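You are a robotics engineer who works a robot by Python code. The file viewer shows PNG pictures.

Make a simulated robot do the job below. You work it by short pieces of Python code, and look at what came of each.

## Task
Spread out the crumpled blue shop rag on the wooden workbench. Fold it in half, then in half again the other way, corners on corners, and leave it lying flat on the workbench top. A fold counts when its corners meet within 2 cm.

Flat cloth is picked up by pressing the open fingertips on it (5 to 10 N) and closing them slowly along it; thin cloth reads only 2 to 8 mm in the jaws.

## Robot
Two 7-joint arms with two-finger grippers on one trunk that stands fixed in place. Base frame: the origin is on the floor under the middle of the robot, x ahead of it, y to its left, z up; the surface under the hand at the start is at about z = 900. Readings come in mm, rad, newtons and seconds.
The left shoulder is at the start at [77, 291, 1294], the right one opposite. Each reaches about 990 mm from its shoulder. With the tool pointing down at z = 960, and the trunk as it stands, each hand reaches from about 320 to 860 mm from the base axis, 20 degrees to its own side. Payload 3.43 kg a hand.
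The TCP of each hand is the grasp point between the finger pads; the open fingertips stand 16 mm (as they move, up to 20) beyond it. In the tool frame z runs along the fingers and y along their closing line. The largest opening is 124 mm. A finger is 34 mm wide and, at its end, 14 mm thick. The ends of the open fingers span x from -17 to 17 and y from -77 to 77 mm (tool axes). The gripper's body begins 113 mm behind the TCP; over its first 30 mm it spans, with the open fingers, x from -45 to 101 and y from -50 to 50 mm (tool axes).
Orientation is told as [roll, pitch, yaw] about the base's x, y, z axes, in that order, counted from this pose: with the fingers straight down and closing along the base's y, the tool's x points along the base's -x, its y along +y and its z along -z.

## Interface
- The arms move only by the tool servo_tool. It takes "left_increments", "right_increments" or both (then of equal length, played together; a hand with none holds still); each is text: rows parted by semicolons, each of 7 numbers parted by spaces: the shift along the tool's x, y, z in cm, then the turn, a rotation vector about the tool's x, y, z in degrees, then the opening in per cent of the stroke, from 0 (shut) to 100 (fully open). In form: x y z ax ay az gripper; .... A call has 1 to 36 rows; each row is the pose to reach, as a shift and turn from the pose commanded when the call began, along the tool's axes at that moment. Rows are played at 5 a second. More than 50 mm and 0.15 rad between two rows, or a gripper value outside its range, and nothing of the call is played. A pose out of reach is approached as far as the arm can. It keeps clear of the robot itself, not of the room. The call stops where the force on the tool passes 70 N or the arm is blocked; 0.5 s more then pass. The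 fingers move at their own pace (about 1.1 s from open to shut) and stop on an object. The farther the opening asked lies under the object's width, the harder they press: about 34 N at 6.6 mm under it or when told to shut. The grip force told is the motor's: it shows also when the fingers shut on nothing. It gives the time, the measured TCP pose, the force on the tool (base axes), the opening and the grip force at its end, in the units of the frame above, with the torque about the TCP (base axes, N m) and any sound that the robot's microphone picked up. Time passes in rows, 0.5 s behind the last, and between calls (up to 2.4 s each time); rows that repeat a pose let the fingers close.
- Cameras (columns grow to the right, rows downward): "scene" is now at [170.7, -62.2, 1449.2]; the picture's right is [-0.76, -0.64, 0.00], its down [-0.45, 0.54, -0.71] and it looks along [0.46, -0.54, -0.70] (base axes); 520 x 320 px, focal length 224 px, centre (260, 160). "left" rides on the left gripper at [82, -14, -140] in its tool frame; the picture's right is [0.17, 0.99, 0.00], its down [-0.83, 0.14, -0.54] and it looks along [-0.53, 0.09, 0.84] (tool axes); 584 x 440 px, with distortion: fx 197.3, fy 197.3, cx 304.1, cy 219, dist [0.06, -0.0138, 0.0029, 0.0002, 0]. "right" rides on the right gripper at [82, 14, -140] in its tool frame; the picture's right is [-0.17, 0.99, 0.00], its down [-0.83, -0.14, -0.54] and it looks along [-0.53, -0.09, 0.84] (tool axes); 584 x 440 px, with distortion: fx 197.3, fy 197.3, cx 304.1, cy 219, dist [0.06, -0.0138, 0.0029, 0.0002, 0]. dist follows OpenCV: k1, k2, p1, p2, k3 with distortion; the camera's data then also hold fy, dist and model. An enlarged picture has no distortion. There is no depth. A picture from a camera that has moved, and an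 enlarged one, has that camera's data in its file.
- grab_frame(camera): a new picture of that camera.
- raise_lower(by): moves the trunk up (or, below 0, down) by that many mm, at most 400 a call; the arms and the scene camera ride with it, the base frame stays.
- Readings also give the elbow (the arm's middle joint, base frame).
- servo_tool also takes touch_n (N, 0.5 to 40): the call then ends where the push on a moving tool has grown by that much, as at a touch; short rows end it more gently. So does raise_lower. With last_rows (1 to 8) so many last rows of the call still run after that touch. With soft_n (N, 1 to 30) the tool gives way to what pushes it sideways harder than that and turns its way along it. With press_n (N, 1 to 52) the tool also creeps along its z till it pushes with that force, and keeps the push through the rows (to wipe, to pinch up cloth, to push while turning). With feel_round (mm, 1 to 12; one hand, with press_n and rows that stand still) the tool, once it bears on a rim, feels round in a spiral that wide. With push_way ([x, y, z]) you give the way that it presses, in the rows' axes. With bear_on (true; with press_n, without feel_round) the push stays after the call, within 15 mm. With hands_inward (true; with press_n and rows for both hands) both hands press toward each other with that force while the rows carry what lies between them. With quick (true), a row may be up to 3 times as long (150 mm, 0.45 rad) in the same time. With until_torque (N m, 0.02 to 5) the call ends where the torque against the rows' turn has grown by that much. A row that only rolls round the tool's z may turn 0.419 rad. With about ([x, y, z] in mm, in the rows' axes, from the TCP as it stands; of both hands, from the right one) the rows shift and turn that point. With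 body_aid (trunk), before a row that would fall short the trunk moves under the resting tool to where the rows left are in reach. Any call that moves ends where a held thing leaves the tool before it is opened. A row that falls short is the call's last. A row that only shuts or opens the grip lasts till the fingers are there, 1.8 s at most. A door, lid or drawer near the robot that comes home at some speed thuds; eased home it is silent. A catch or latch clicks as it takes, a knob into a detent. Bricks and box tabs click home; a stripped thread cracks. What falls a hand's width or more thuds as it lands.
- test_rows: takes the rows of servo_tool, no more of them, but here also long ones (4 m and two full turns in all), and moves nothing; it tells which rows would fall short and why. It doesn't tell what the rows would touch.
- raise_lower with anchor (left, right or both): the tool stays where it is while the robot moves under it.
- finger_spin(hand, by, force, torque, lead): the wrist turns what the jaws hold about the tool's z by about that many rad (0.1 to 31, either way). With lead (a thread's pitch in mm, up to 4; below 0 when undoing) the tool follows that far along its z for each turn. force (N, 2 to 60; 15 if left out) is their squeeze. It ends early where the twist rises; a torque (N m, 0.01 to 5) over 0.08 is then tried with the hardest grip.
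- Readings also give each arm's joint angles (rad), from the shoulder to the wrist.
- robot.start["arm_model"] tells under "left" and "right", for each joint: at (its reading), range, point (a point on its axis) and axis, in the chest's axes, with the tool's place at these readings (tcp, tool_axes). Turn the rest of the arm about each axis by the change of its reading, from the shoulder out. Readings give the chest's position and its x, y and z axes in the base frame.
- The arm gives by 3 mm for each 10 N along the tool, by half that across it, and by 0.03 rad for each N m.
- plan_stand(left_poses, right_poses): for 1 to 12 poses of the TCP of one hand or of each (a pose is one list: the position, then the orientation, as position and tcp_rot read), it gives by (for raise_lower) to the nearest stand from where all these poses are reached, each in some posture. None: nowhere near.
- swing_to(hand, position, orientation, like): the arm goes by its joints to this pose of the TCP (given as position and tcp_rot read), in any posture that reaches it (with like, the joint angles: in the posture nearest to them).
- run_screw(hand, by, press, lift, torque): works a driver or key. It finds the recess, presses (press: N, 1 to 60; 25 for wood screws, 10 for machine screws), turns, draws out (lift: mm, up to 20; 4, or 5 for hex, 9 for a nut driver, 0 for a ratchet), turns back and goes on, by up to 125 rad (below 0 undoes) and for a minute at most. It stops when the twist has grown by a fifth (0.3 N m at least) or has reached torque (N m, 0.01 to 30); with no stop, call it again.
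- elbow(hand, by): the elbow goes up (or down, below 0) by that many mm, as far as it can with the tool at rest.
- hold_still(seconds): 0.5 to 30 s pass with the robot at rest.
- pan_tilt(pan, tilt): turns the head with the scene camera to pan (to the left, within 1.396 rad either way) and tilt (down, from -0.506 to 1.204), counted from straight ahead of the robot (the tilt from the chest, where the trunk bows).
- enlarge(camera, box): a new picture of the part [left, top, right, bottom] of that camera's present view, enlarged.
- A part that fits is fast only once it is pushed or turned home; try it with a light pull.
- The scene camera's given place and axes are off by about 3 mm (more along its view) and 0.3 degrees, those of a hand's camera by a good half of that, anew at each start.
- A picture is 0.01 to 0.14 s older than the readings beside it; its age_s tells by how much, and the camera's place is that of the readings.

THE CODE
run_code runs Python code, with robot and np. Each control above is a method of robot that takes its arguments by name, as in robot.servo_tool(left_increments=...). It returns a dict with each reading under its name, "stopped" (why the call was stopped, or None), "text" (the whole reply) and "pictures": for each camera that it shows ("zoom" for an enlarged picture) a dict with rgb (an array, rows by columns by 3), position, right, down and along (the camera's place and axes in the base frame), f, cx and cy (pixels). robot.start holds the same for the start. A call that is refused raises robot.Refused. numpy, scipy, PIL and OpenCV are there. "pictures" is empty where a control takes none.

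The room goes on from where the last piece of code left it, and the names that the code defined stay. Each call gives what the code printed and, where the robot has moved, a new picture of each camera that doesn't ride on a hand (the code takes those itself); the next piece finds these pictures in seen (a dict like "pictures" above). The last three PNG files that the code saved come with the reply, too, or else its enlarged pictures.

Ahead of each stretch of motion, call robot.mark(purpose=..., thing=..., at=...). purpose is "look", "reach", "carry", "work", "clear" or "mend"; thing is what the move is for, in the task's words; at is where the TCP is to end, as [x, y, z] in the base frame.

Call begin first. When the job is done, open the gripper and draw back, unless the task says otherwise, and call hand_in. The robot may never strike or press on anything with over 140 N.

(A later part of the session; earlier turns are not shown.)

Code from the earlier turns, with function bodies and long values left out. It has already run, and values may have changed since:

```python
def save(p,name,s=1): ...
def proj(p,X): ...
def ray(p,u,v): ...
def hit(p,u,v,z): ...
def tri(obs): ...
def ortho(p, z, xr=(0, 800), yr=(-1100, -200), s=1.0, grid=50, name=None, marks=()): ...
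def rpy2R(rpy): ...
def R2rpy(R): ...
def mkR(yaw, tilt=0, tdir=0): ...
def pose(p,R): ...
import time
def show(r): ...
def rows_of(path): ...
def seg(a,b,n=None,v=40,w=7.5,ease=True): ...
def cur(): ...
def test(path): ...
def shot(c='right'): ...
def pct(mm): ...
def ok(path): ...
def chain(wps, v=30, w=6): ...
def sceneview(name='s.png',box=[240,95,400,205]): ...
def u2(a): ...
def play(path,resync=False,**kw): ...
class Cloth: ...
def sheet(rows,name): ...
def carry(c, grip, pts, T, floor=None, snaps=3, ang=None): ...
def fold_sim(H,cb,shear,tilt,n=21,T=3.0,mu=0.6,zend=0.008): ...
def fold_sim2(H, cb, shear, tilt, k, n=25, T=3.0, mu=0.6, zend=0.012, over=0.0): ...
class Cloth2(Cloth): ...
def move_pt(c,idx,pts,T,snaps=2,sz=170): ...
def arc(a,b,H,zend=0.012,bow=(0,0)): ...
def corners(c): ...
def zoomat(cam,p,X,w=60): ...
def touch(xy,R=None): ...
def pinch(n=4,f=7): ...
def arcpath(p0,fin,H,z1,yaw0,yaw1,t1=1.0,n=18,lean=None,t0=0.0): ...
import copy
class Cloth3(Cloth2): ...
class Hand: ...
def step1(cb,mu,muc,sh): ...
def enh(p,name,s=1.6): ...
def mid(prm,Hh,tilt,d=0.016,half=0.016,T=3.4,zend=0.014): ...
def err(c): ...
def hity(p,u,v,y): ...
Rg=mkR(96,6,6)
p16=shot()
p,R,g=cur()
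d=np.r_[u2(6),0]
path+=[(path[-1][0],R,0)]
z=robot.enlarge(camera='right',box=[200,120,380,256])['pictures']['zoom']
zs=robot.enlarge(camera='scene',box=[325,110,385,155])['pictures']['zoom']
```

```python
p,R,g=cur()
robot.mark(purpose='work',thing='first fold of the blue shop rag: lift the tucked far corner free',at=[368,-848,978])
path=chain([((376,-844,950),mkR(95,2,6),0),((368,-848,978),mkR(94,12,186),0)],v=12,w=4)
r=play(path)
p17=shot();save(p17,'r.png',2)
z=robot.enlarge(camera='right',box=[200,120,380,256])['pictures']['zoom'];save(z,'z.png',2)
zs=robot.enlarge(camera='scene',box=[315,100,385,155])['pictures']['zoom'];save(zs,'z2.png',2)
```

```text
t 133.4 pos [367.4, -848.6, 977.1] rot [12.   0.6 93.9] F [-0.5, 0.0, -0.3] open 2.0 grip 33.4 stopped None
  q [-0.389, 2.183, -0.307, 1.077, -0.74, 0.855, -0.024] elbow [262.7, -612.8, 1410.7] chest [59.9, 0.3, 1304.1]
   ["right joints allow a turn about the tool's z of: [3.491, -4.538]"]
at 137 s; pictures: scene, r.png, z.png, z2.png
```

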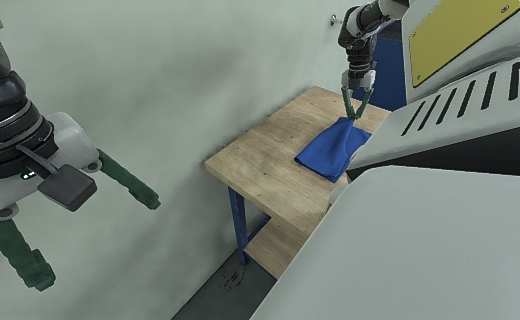

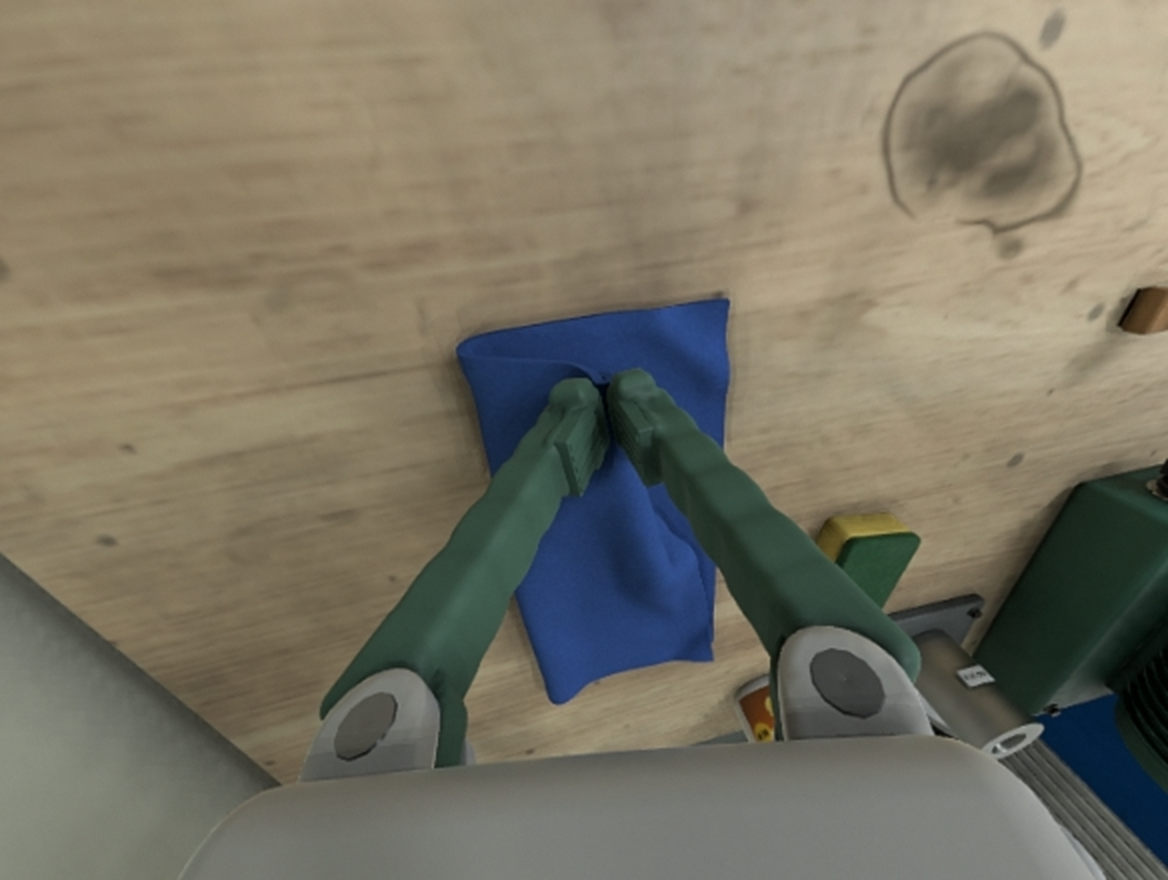

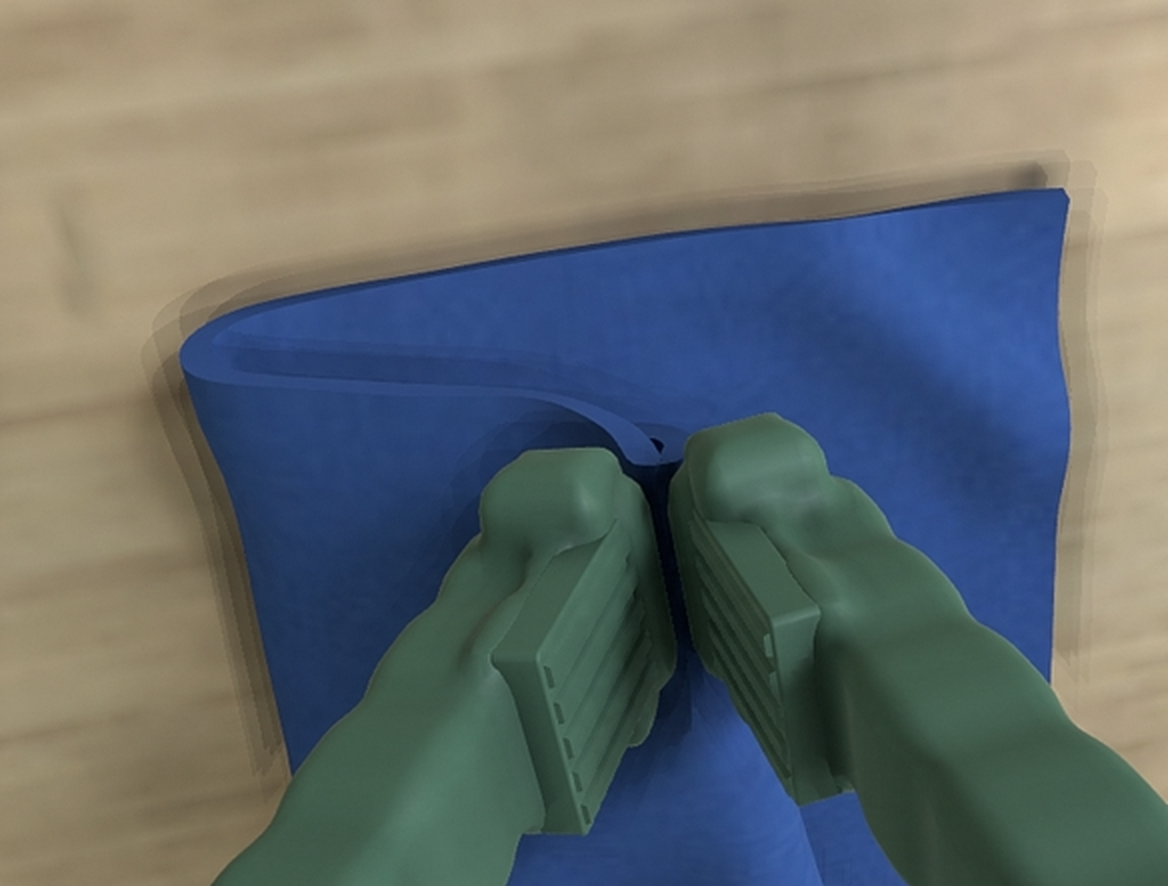

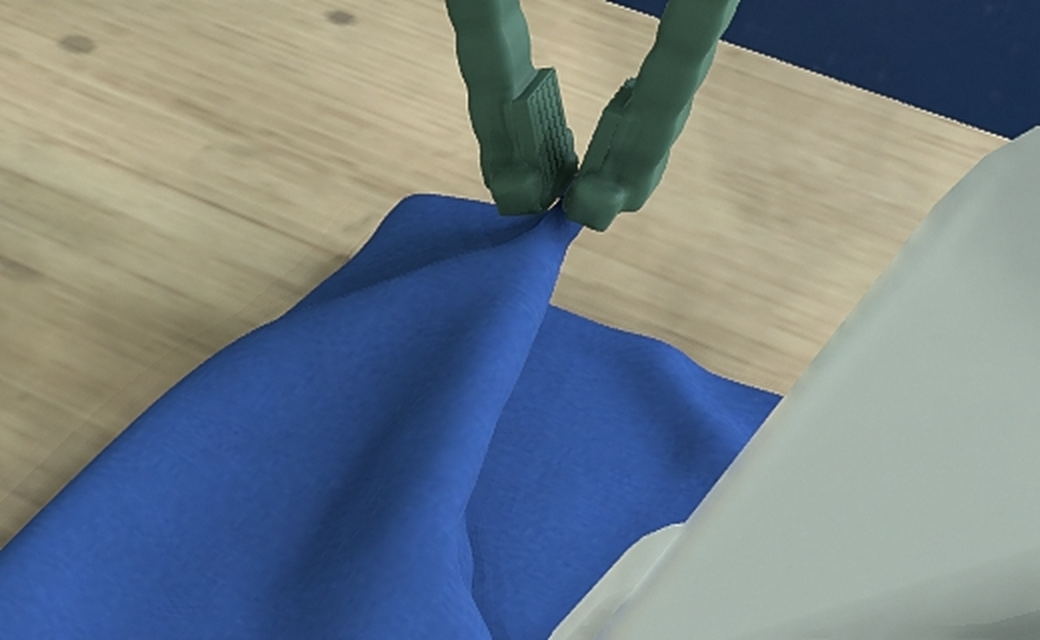

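```python
path=chain([((376,-852,1003),mkR(92,26,182),0)],v=10,w=4)
t=test(path)
robot.mark(purpose='work',thing='first fold of the blue shop rag: lift the tucked far corner free',at=[376,-852,1003])
r=play(path)
p17=shot();save(p17,'r.png',2)
z=robot.enlarge(camera='right',box=[200,120,380,256])['pictures']['zoom'];save(z,'z.png',2)
zs=robot.enlarge(camera='scene',box=[290,95,390,185])['pictures']['zoom'];save(zs,'z2.png',2)
```

```text
TEST every row is in reach
t 139.9 pos [376.4, -852.5, 1003.6] rot [26.  -0.1 92.1] F [-0.5, 0.1, -0.5] open 2.0 grip 34.0 stopped None
  q [-0.749, 2.358, -0.391, 0.773, -0.728, 1.25, -0.007] elbow [335.5, -573.1, 1359.1] chest [59.2, -0.6, 1304.5]
   ["right joints allow a turn about the tool's z of: [3.491, -4.712]"]
at 143 s; pictures: scene, r.png, z.png, z2.png
```

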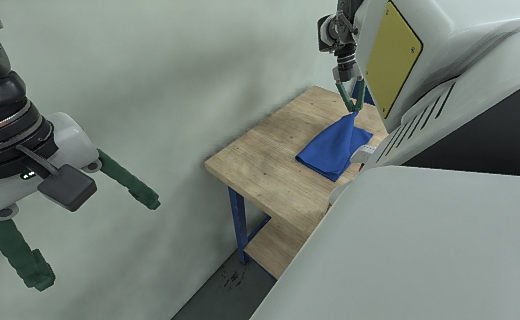

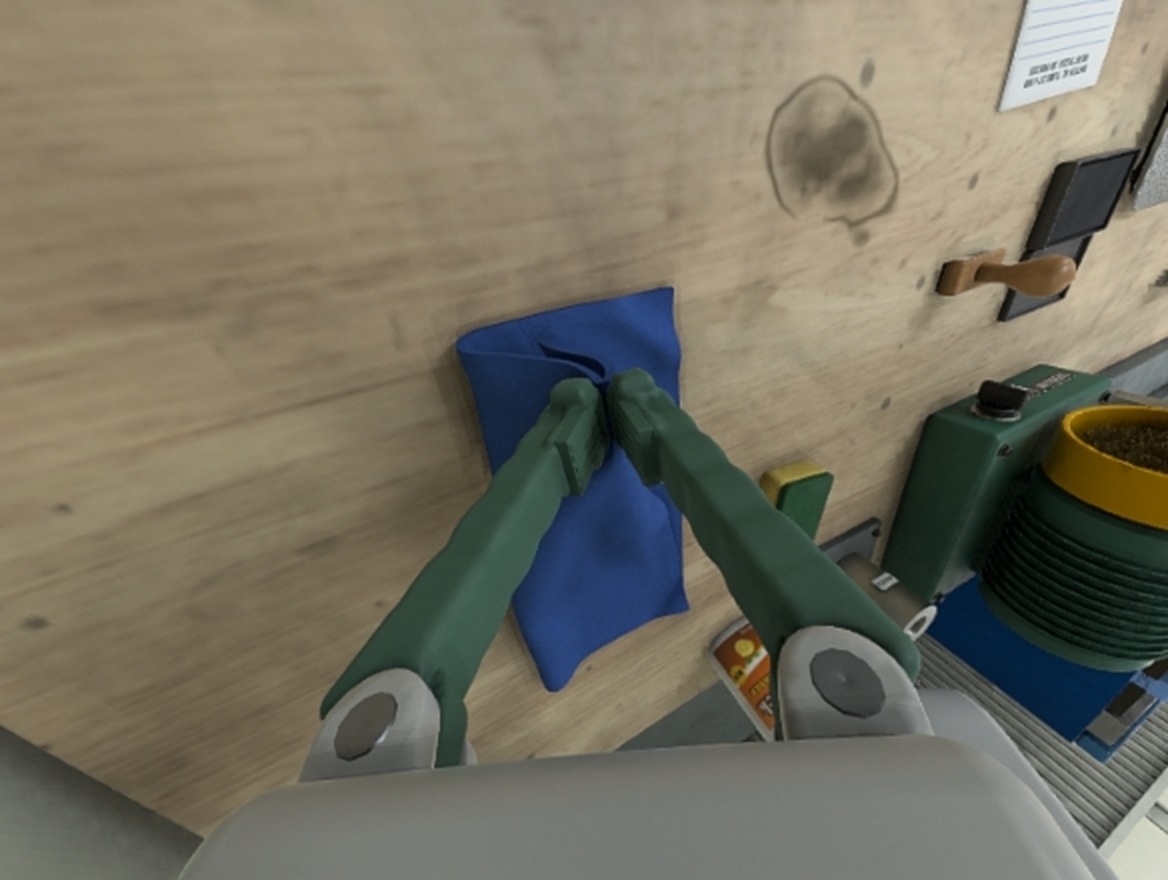

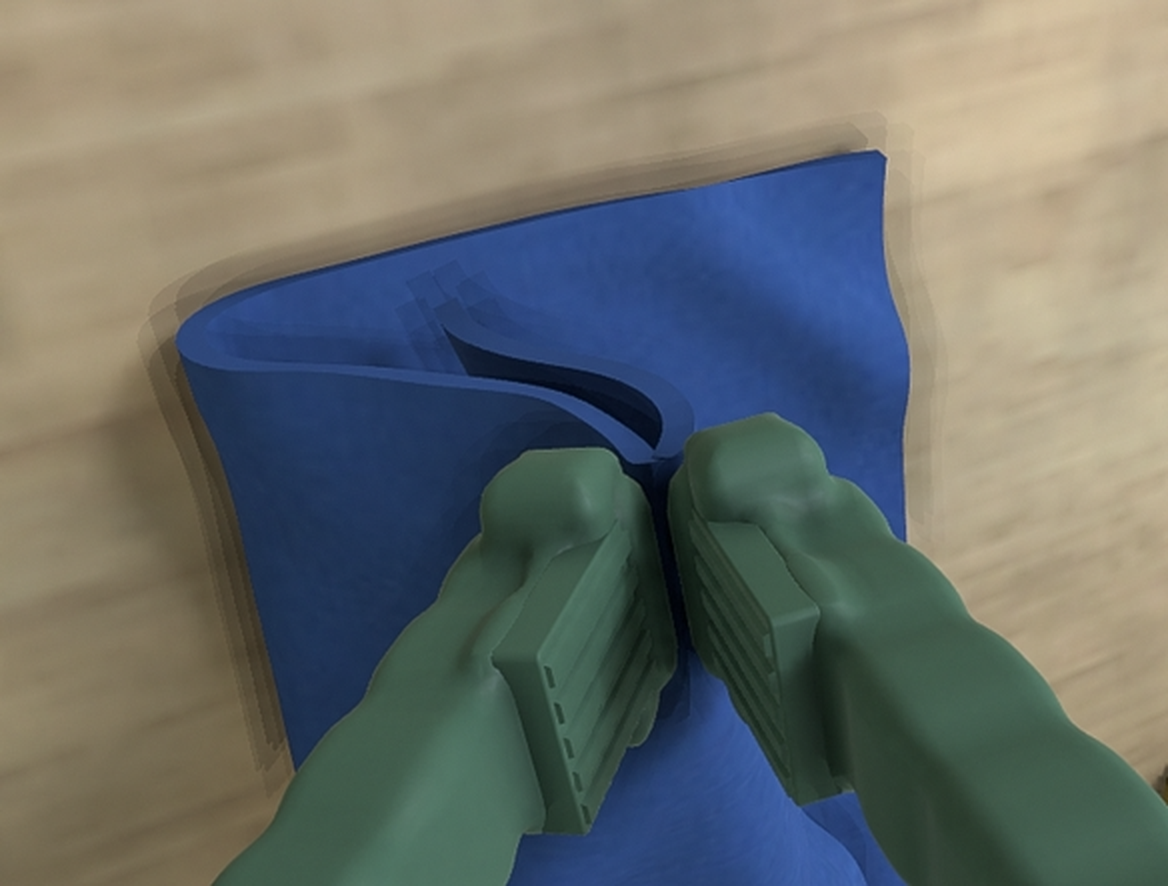

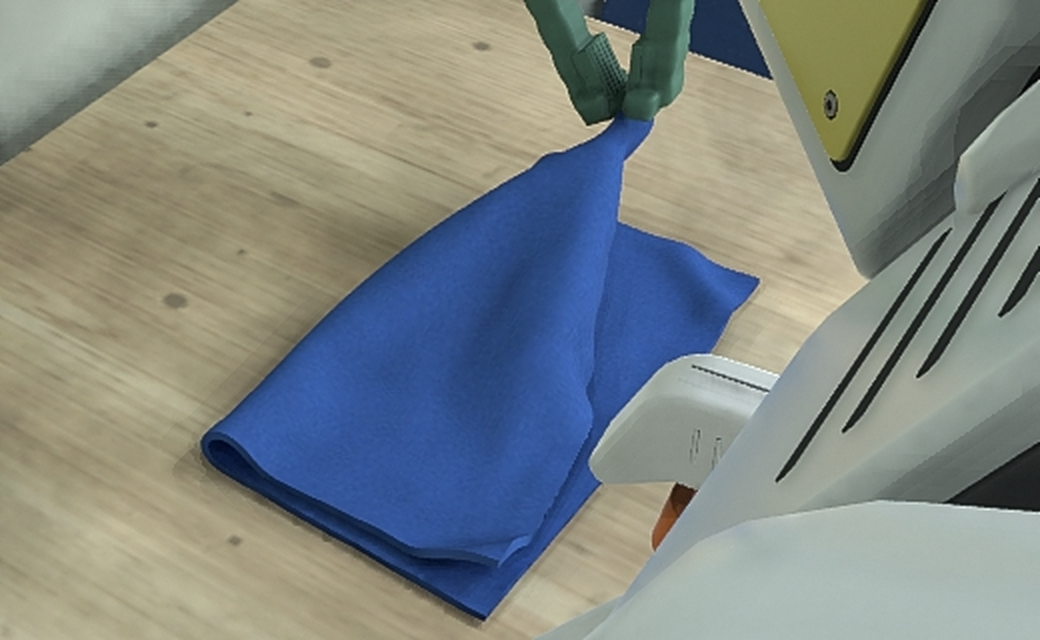

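```python
for zz in [906,912,920,930]: print(zz,hit(z,445/2,326/2,zz).round(0))
print('C',hit(z,883/2,152/2,905).round(0),hit(zs,759/2,279/2,905).round(0))
print('fold far',hit(z,180/2,340/2,915).round(0))
print('D',hit(zs,486/2,618/2,903).round(0),'loop near',hit(zs,202/2,442/2,910).round(0))
print('A',tri([(zs,499/2,562/2),(p17,689/2,609/2)]))
ortho(zs,905,name='o2.png',xr=(230,500),yr=(-950,-520),s=2.4,grid=50)
ortho(p17,905,name='o1.png',xr=(230,500),yr=(-950,-520),s=2.4,grid=50)
```

```text
906 [ 373. -863.  906.]
912 [ 374. -865.  912.]
920 [ 376. -868.  920.]
930 [ 378. -871.  930.]
C [ 278. -874.  905.] [ 278. -879.  905.]
fold far [ 417. -875.  915.]
D [ 281. -562.  903.] loop near [ 437. -569.  910.]
A (array([ 288.54391521, -573.78490524,  925.88726829]), [array([-2. , -0.4]), array([ 0.7, -0.5])])
at 143 s; pictures: o2.png, o1.png
```

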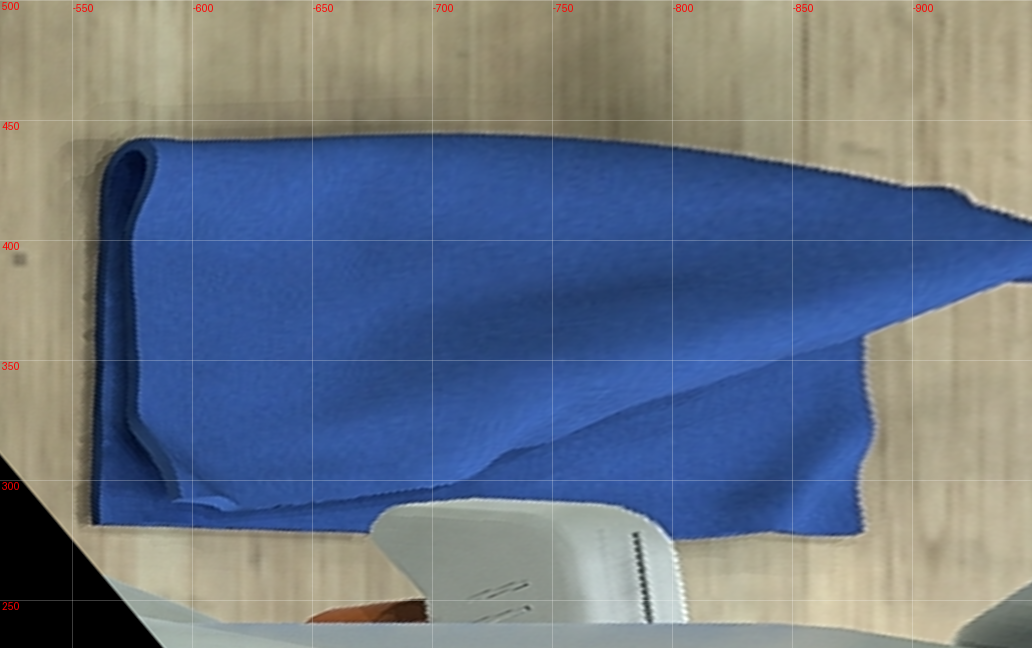

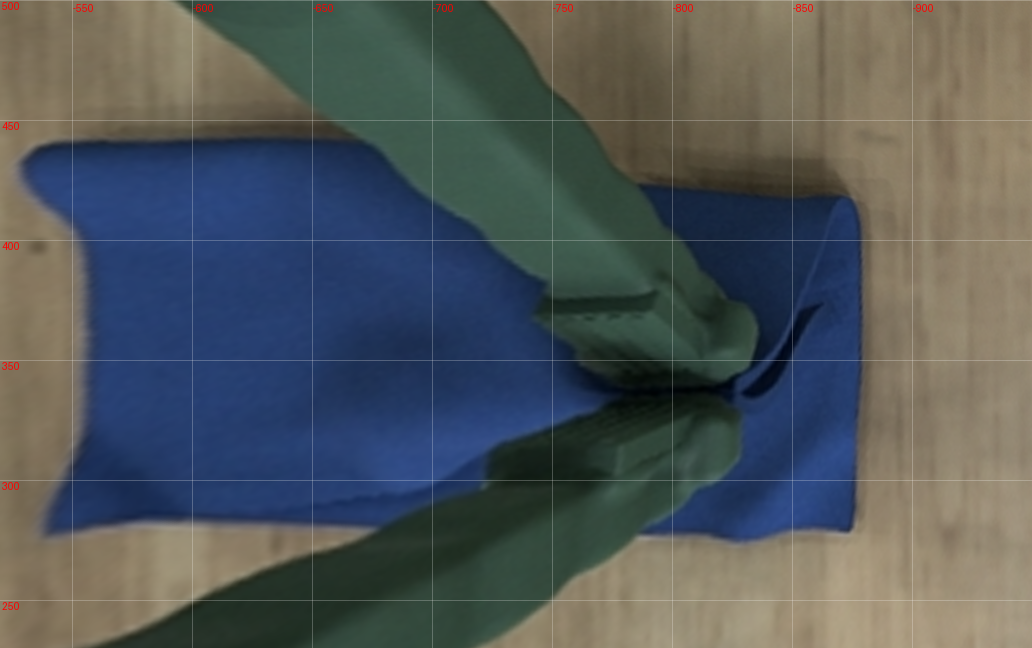

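```python
def tipPose(tip,R): return (np.array(tip,float)-20*R[:,2],R,0)
path=chain([tipPose((346,-851,973),mkR(92,28,182)),tipPose((351,-851,959),mkR(92,27,182)),tipPose((374,-851,945),mkR(92,22,182)),tipPose((393,-851,928),mkR(92,14,182))],v=11,w=4)
t=test(path);print(len(path))
robot.mark(purpose='work',thing='first fold of the blue shop rag: lay the far corner out forward',at=path[-1][0].tolist())
r=play(path)
p17=shot()
z=robot.enlarge(camera='right',box=[200,110,400,260])['pictures']['zoom'];save(z,'z.png',2)
zs=robot.enlarge(camera='scene',box=[290,95,390,185])['pictures']['zoom'];save(zs,'z2.png',2)
ortho(p17,906,name='o1.png',xr=(230,500),yr=(-950,-520),s=2.4,grid=50)
```

```text
TEST every row is in reach
10
t 149.1 pos [397.1, -850.6, 947.7] rot [14.1 -0.1 92.1] F [0.4, 0.4, 0.7] open 2.0 grip 34.1 stopped None
  q [-0.674, 2.224, -0.185, 0.871, -0.675, 0.995, 0.056] elbow [298.8, -598.7, 1360.9] chest [59.2, -0.5, 1304.5]
   ["right joints allow a turn about the tool's z of: [3.665, -4.712]"]
at 152 s; pictures: scene, z.png, z2.png, o1.png
```

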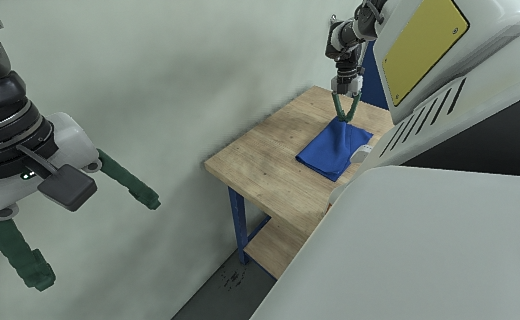

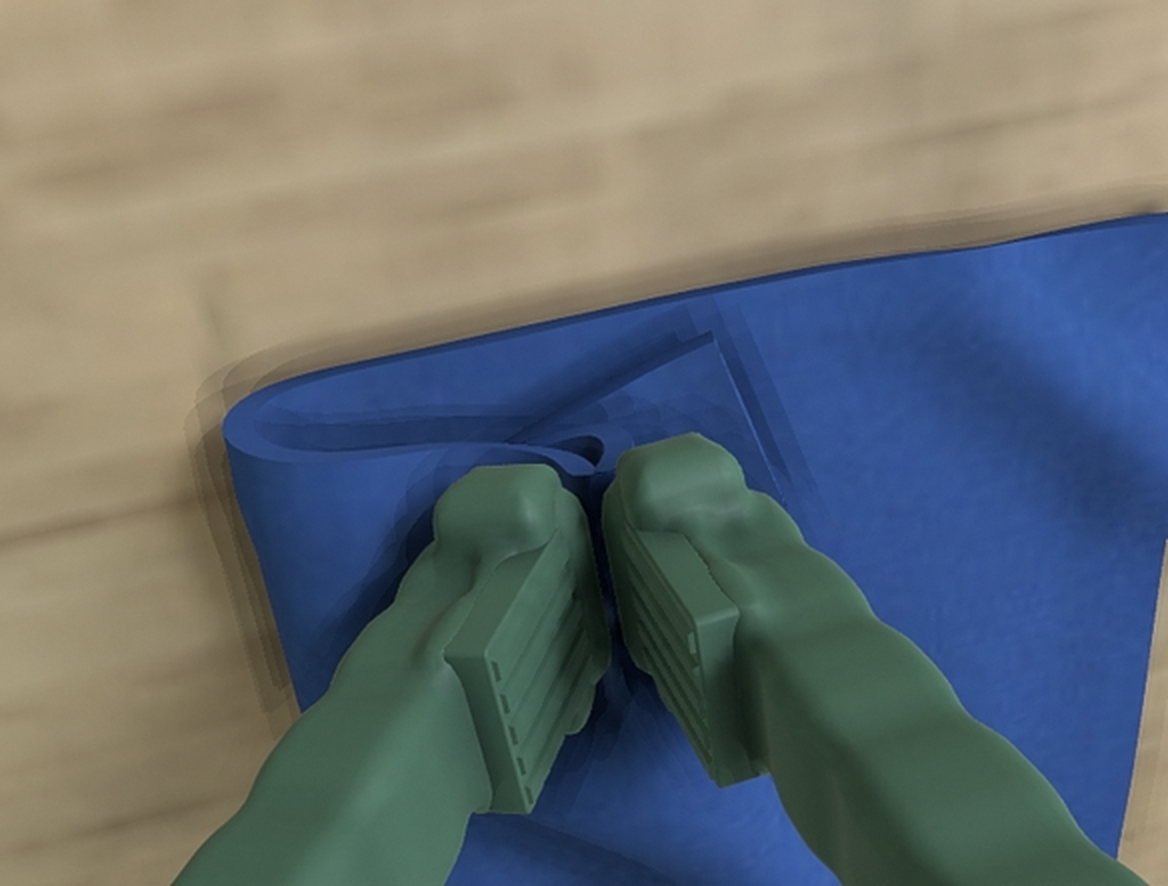

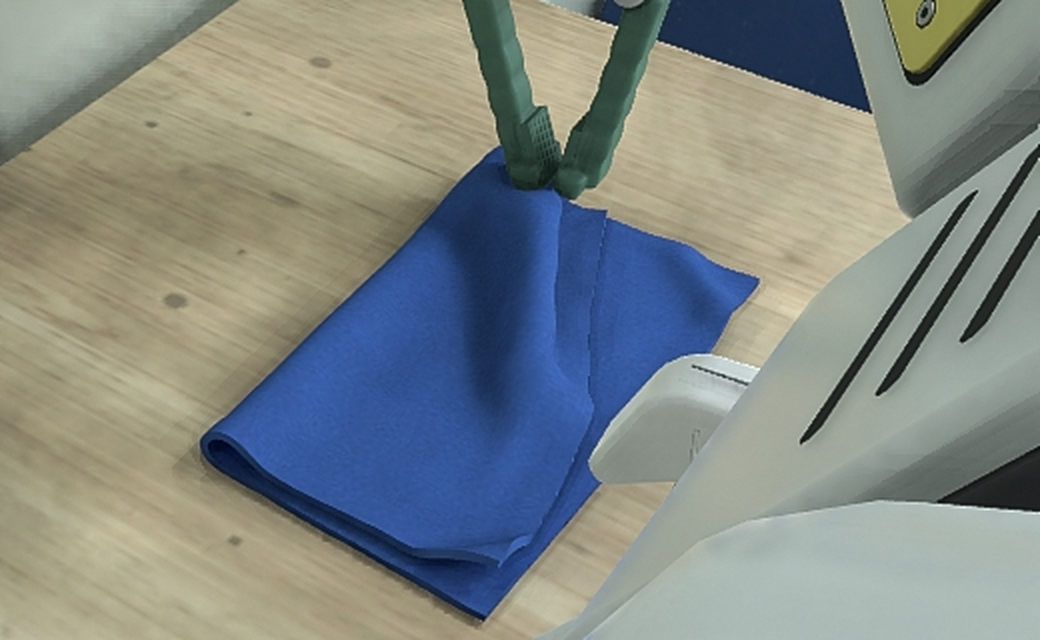

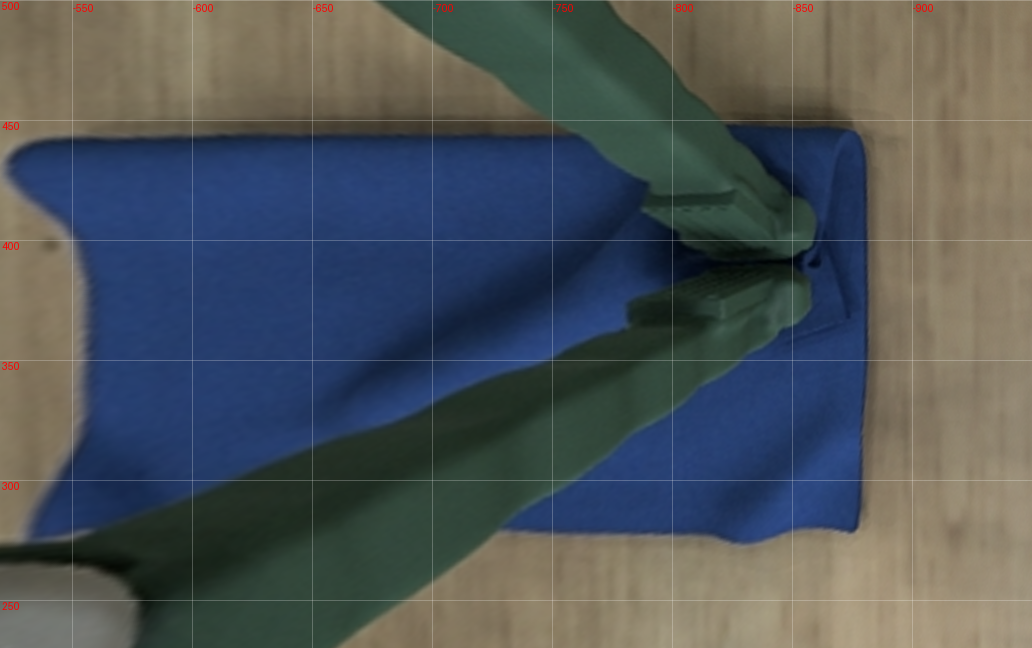

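```python
path=chain([tipPose((418,-849,928),mkR(96,8,186)),tipPose((434,-846,915),mkR(100,0,186))],v=10,w=4)
robot.mark(purpose='work',thing='first fold of the blue shop rag: lay the far corner out forward',at=path[-1][0].tolist())
r=play(path)
p17=shot()
z=robot.enlarge(camera='right',box=[200,110,400,260])['pictures']['zoom'];save(z,'z.png',2)
zs=robot.enlarge(camera='scene',box=[290,95,390,185])['pictures']['zoom'];save(zs,'z2.png',2)
ortho(p17,906,name='o1.png',xr=(230,500),yr=(-950,-520),s=2.4,grid=50)
```

```text
t 154.1 pos [433.7, -845.8, 934.5] rot [ 0.1  0.1 99.8] F [0.4, 0.6, -0.6] open 2.0 grip 33.7 stopped None
  q [-0.494, 2.1, -0.126, 1.009, -0.571, 0.787, -0.026] elbow [252.4, -625.1, 1377.3] chest [59.0, -0.4, 1304.6]
   ["right joints allow a turn about the tool's z of: [3.665, -4.538]"]
at 157 s; pictures: scene, z.png, z2.png, o1.png
```

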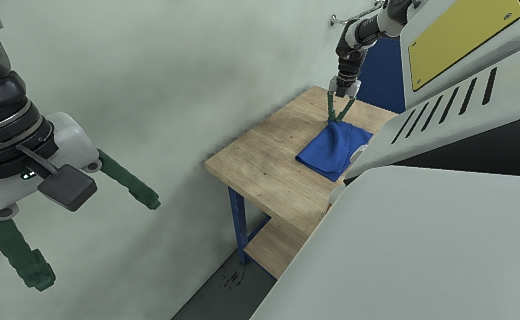

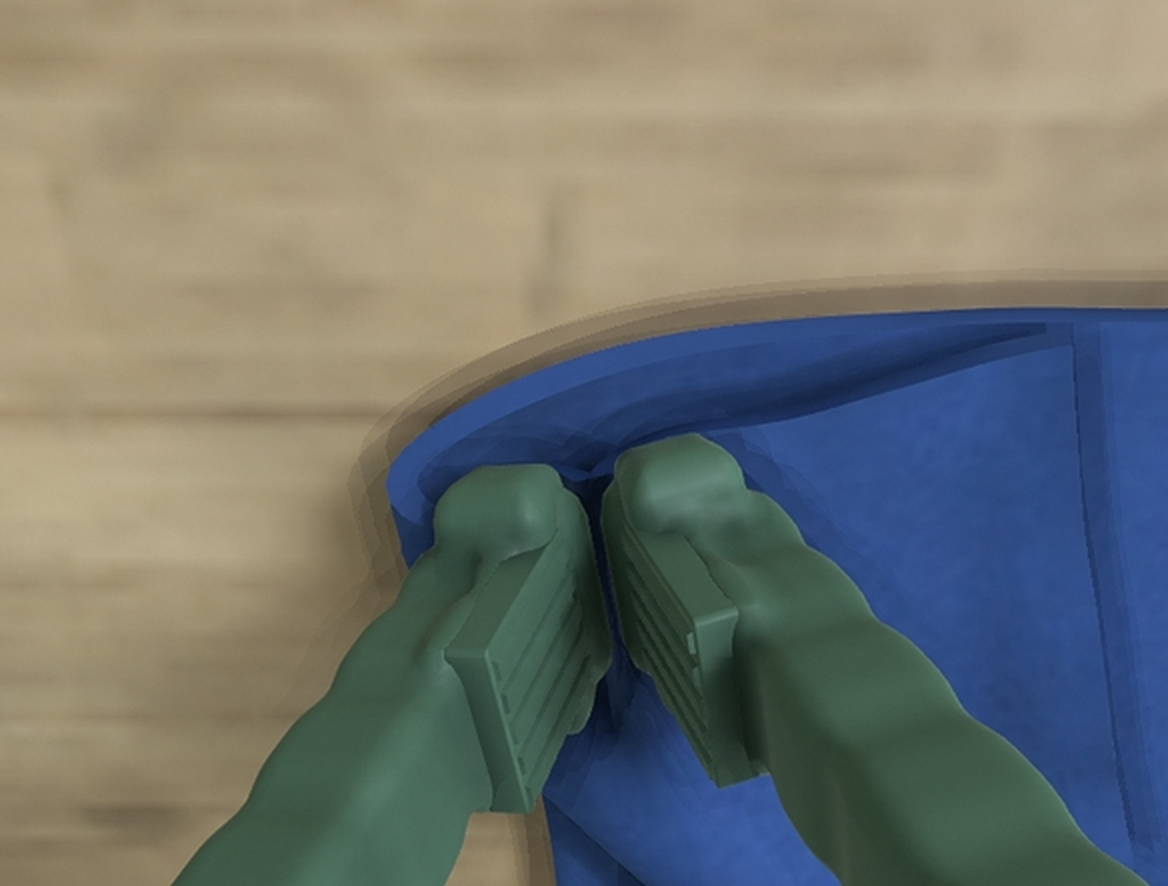

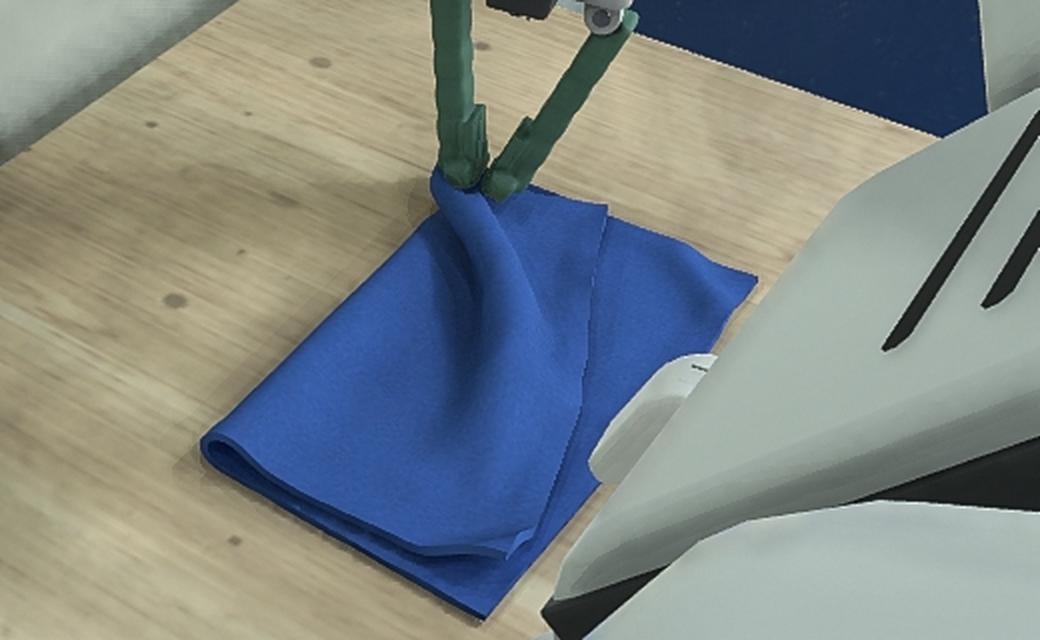

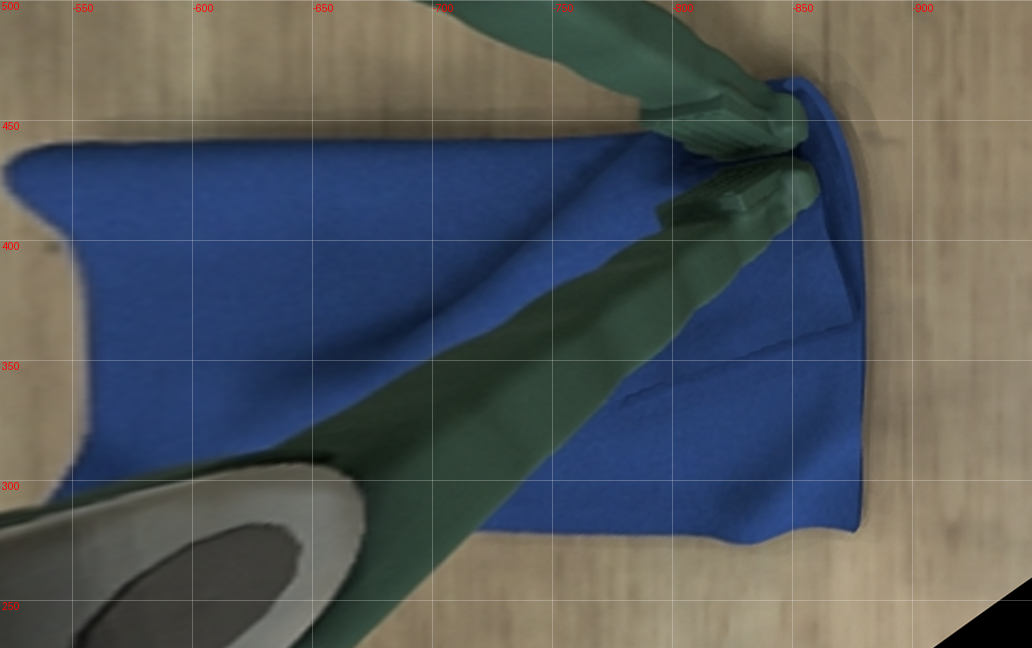

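```python
path=chain([tipPose((400,-855,913.5),mkR(96,2,6)),tipPose((360,-863,913),mkR(91,3,1))],v=9,w=4)
robot.mark(purpose='work',thing='first fold of the blue shop rag: far right corner onto near right corner',at=path[-1][0].tolist())
r=play(path)
p17=shot()
z=robot.enlarge(camera='right',box=[200,110,420,276])['pictures']['zoom'];save(z,'z.png',2)
zs=robot.enlarge(camera='scene',box=[290,95,390,185])['pictures']['zoom'];save(zs,'z2.png',2)
ortho(p17,906,name='o1.png',xr=(230,500),yr=(-950,-520),s=2.4,grid=50)
```

```text
t 159.6 pos [358.8, -863.0, 932.8] rot [-3.   0.2 91.3] F [0.2, -0.3, -0.3] open 2.0 grip 34.1 stopped None
  q [-0.11, 1.943, -0.349, 1.152, -0.67, 0.639, -0.063] elbow [174.4, -652.2, 1387.9] chest [58.9, -0.4, 1304.6]
   ["right joints allow a turn about the tool's z of: [3.491, -4.363]"]
at 162 s; pictures: scene, z.png, z2.png, o1.png
```

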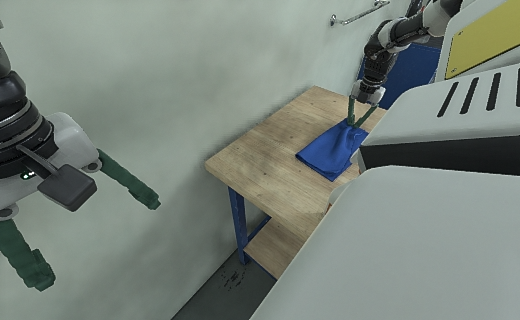

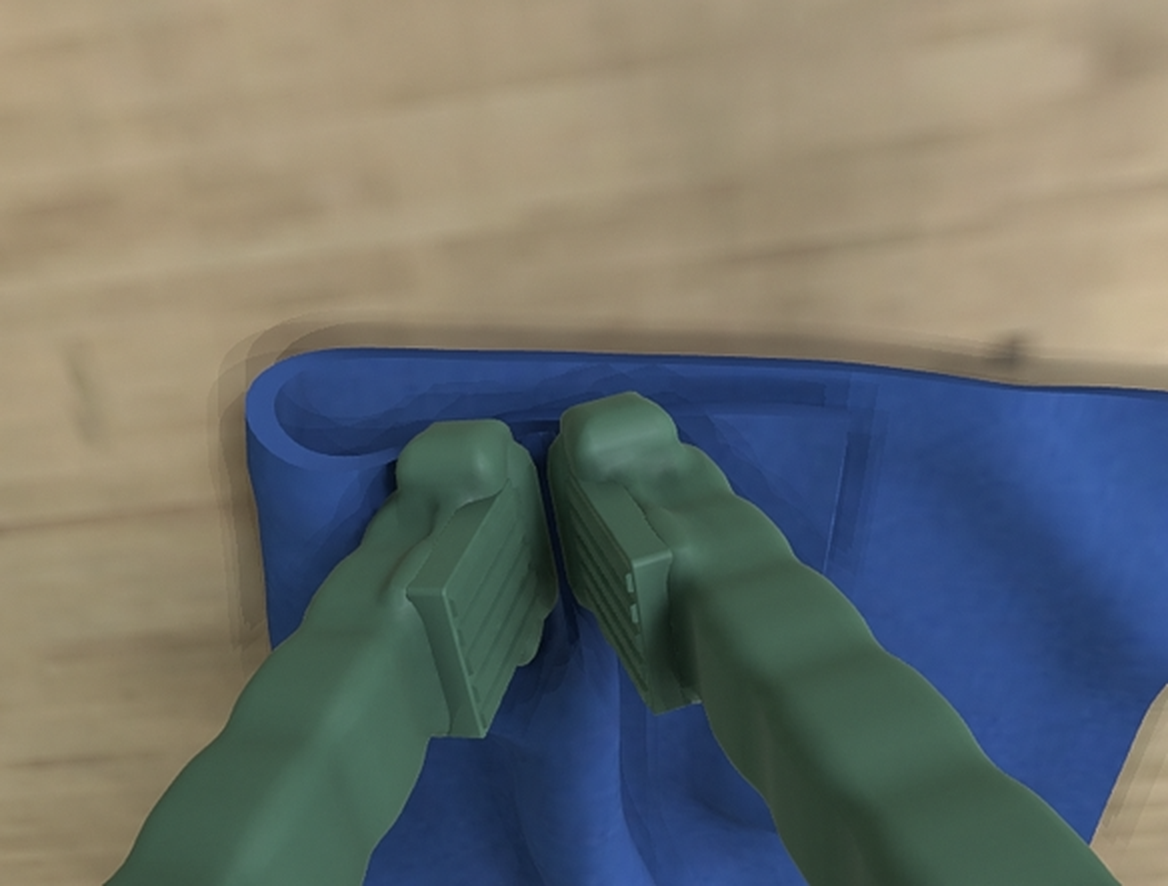

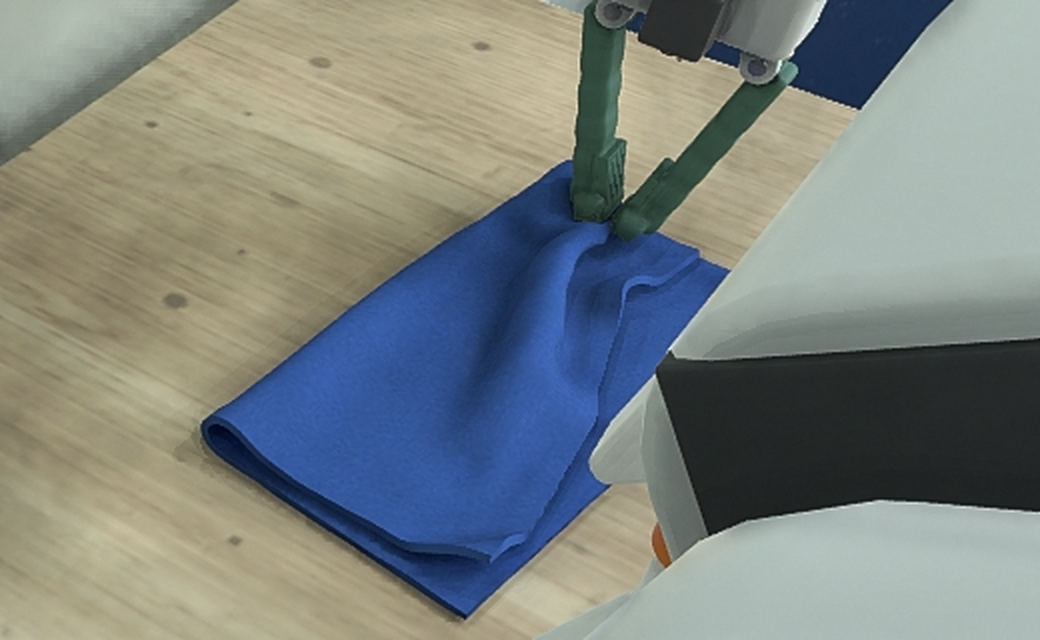

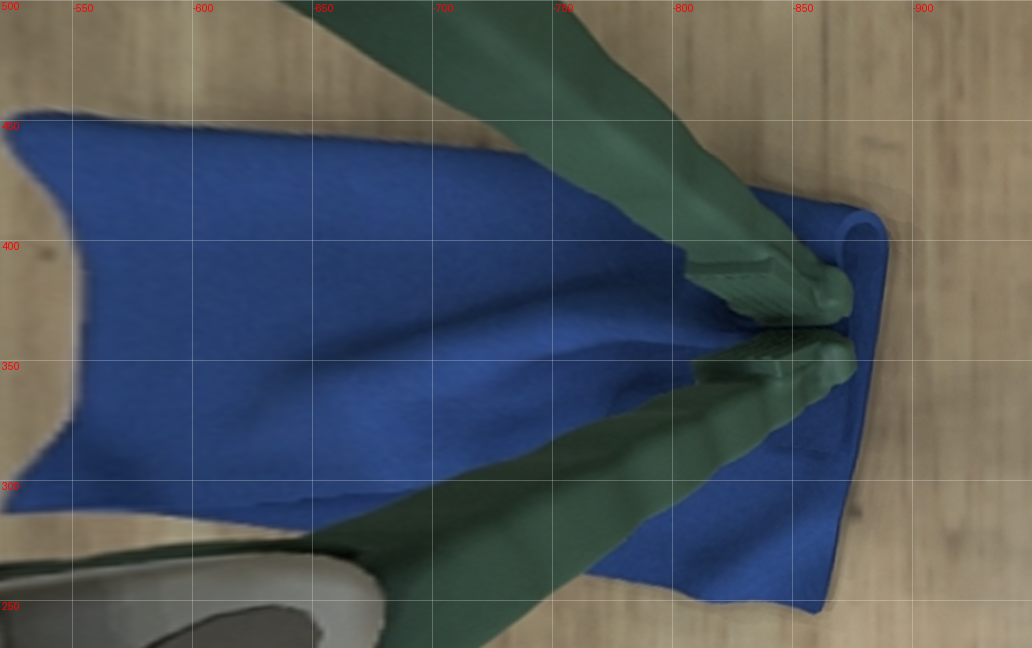

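```python
def folded(cb=0.013,mu=0.38,muc=0.9,sh=0.3,n=21):
    c=Cloth3(n=n,L=0.32,c=cb,mu=mu,muc=muc,shear=sh);v=c.uv[:,1];r=0.007;a=0.16-np.pi*r/2;b=0.16+np.pi*r/2
    y=np.where(v<a,v,np.where(v>b,0.32-v,a+r*np.sin((v-a)/r)));z=np.where(v<a,0,np.where(v>b,2*r,r-r*np.cos((v-a)/r)))
    c.x[:,1]=y;c.x[:,2]=z;c.run(0.8);return c
def gripmove(c,i,pts,v=0.06,snap=True):
    # the held vertex and its neighbour along the ridge
    g=np.array(i);ims=[]
    for q in pts:
        a=c.x[g].copy();b=a-a.mean(0)+np.array(q)/1000;b[:,2]=q[2]/1000;T=max(0.15,np.linalg.norm(b[0]-a[0])/v)
        c.run(T,g,lambda t:a+(b-a)*t)
        if snap: ims.append(c.draw(200,-0.08,0.36))
    return ims
base=folded();print(corners(base))
gi=[base.id[-2,-6],base.id[-3,-6]]   # 80 mm from the front edge
gi=[base.id[-2,-5],base.id[-1,-5]]   # 64 mm
print(base.x[gi])
c0=copy.deepcopy(base);ims=gripmove(c0,gi,[(300,90,40),(292,100,78)]);print(corners(c0))
rows=[];t0=time.time()
for dl,s0 in [(10,0),(25,-5),(40,-10),(20,-20)]:
    c=copy.deepcopy(c0)
    ims=gripmove(c,gi,[(312-dl,s0+20,78),(312-dl,s0,66),(312-dl*0.8,s0+8,52),(312-dl*0.4,35,36),(312,58,14)]);e=corners(c);c.run(0.8);ims.append(c.draw(200,-0.08,0.36))
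    rows.append(ims);print(dl,s0,e,corners(c),round(time.time()-t0))
sheet(rows,'sim.png')
```

```text
[[0, 0, 0], [0, 1, 4], [320, 0, 0], [320, 1, 4]]
[[0.30400061 0.06470183 0.00446277]
 [0.32000015 0.06469834 0.00446277]]
[[0, 0, 0], [6, 0, 4], [320, 0, 0], [302, 105, 15]]
10 0 [[1, 4, 0], [-1, 1, 4], [321, -13, 0], [321, -5, 4]] [[1, 4, 0], [-2, 2, 4], [321, -13, 0], [320, -7, 4]] 7
25 -5 [[0, 0, 0], [-3, -4, 4], [320, 0, 0], [318, 0, 5]] [[0, 0, 0], [-4, -5, 4], [320, 0, 0], [318, -6, 4]] 15
40 -10 [[1, 0, 0], [-4, -2, 4], [321, 1, 0], [318, -5, 4]] [[1, 0, 0], [-4, -2, 4], [321, 0, 0], [316, -12, 3]] 23
20 -20 [[1, 1, 0], [-2, -3, 4], [321, -1, 0], [321, -5, 4]] [[1, 1, 0], [-2, -6, 4], [321, -1, 0], [319, -4, 4]] 33
at 162 s; pictures: sim.png
```

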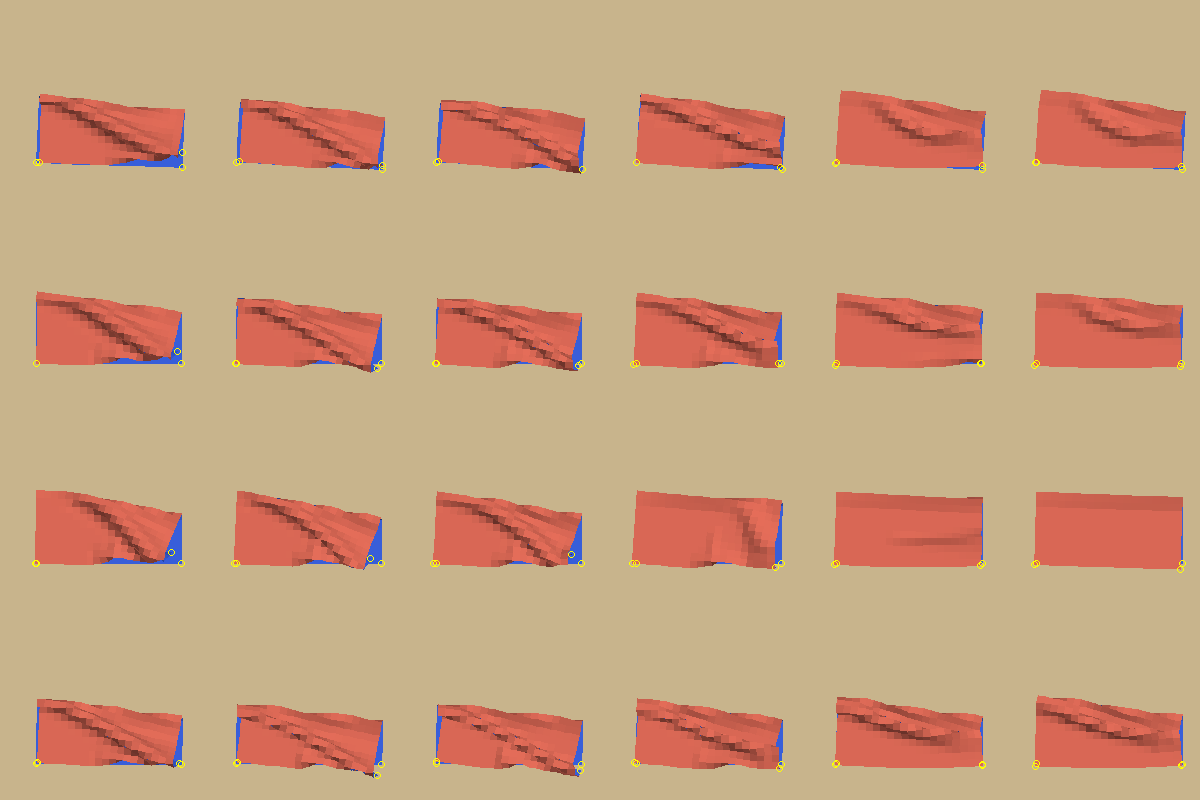

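```python
print('D',hit(zs,465/2,617/2,903).round(0))
Cc=np.array([244,-861.]);az=-8.5
def LS(l,s,z): q=Cc+l*u2(az+90)+s*u2(az);return (q[0],q[1],z)
def RR(t): return mkR(az+90+4,t,az+184)
path=chain([tipPose(LS(27,108,950),RR(8)),tipPose(LS(38,72,988),RR(20)),tipPose(LS(43,20,987),RR(26)),tipPose(LS(43,-10,982),RR(28))],v=15,w=4)
t=test(path);print(len(path))
robot.mark(purpose='mend',thing='first fold of the blue shop rag: lift the far corner and carry it over the lower corner',at=path[-1][0].tolist())
r=play(path)
p17=shot();save(p17,'r.png',2)
z=robot.enlarge(camera='right',box=[200,110,420,276])['pictures']['zoom'];save(z,'z.png',2)
zs=robot.enlarge(camera='scene',box=[290,95,390,185])['pictures']['zoom'];save(zs,'z2.png',2)
```

```text
D [ 289. -557.  903.]
TEST every row is in reach
14
t 168.7 pos [249.1, -816.4, 999.9] rot [28.1  0.2 85.8] F [-0.2, 0.3, 0.3] open 1.0 grip 33.4 stopped None
  q [-0.284, 2.21, -0.459, 1.255, -0.99, 0.846, -0.058] elbow [248.5, -610.6, 1432.2] chest [58.7, -0.6, 1305.8]
   ["right joints allow a turn about the tool's z of: [3.316, -4.363]"]
at 172 s; pictures: scene, r.png, z.png, z2.png
```

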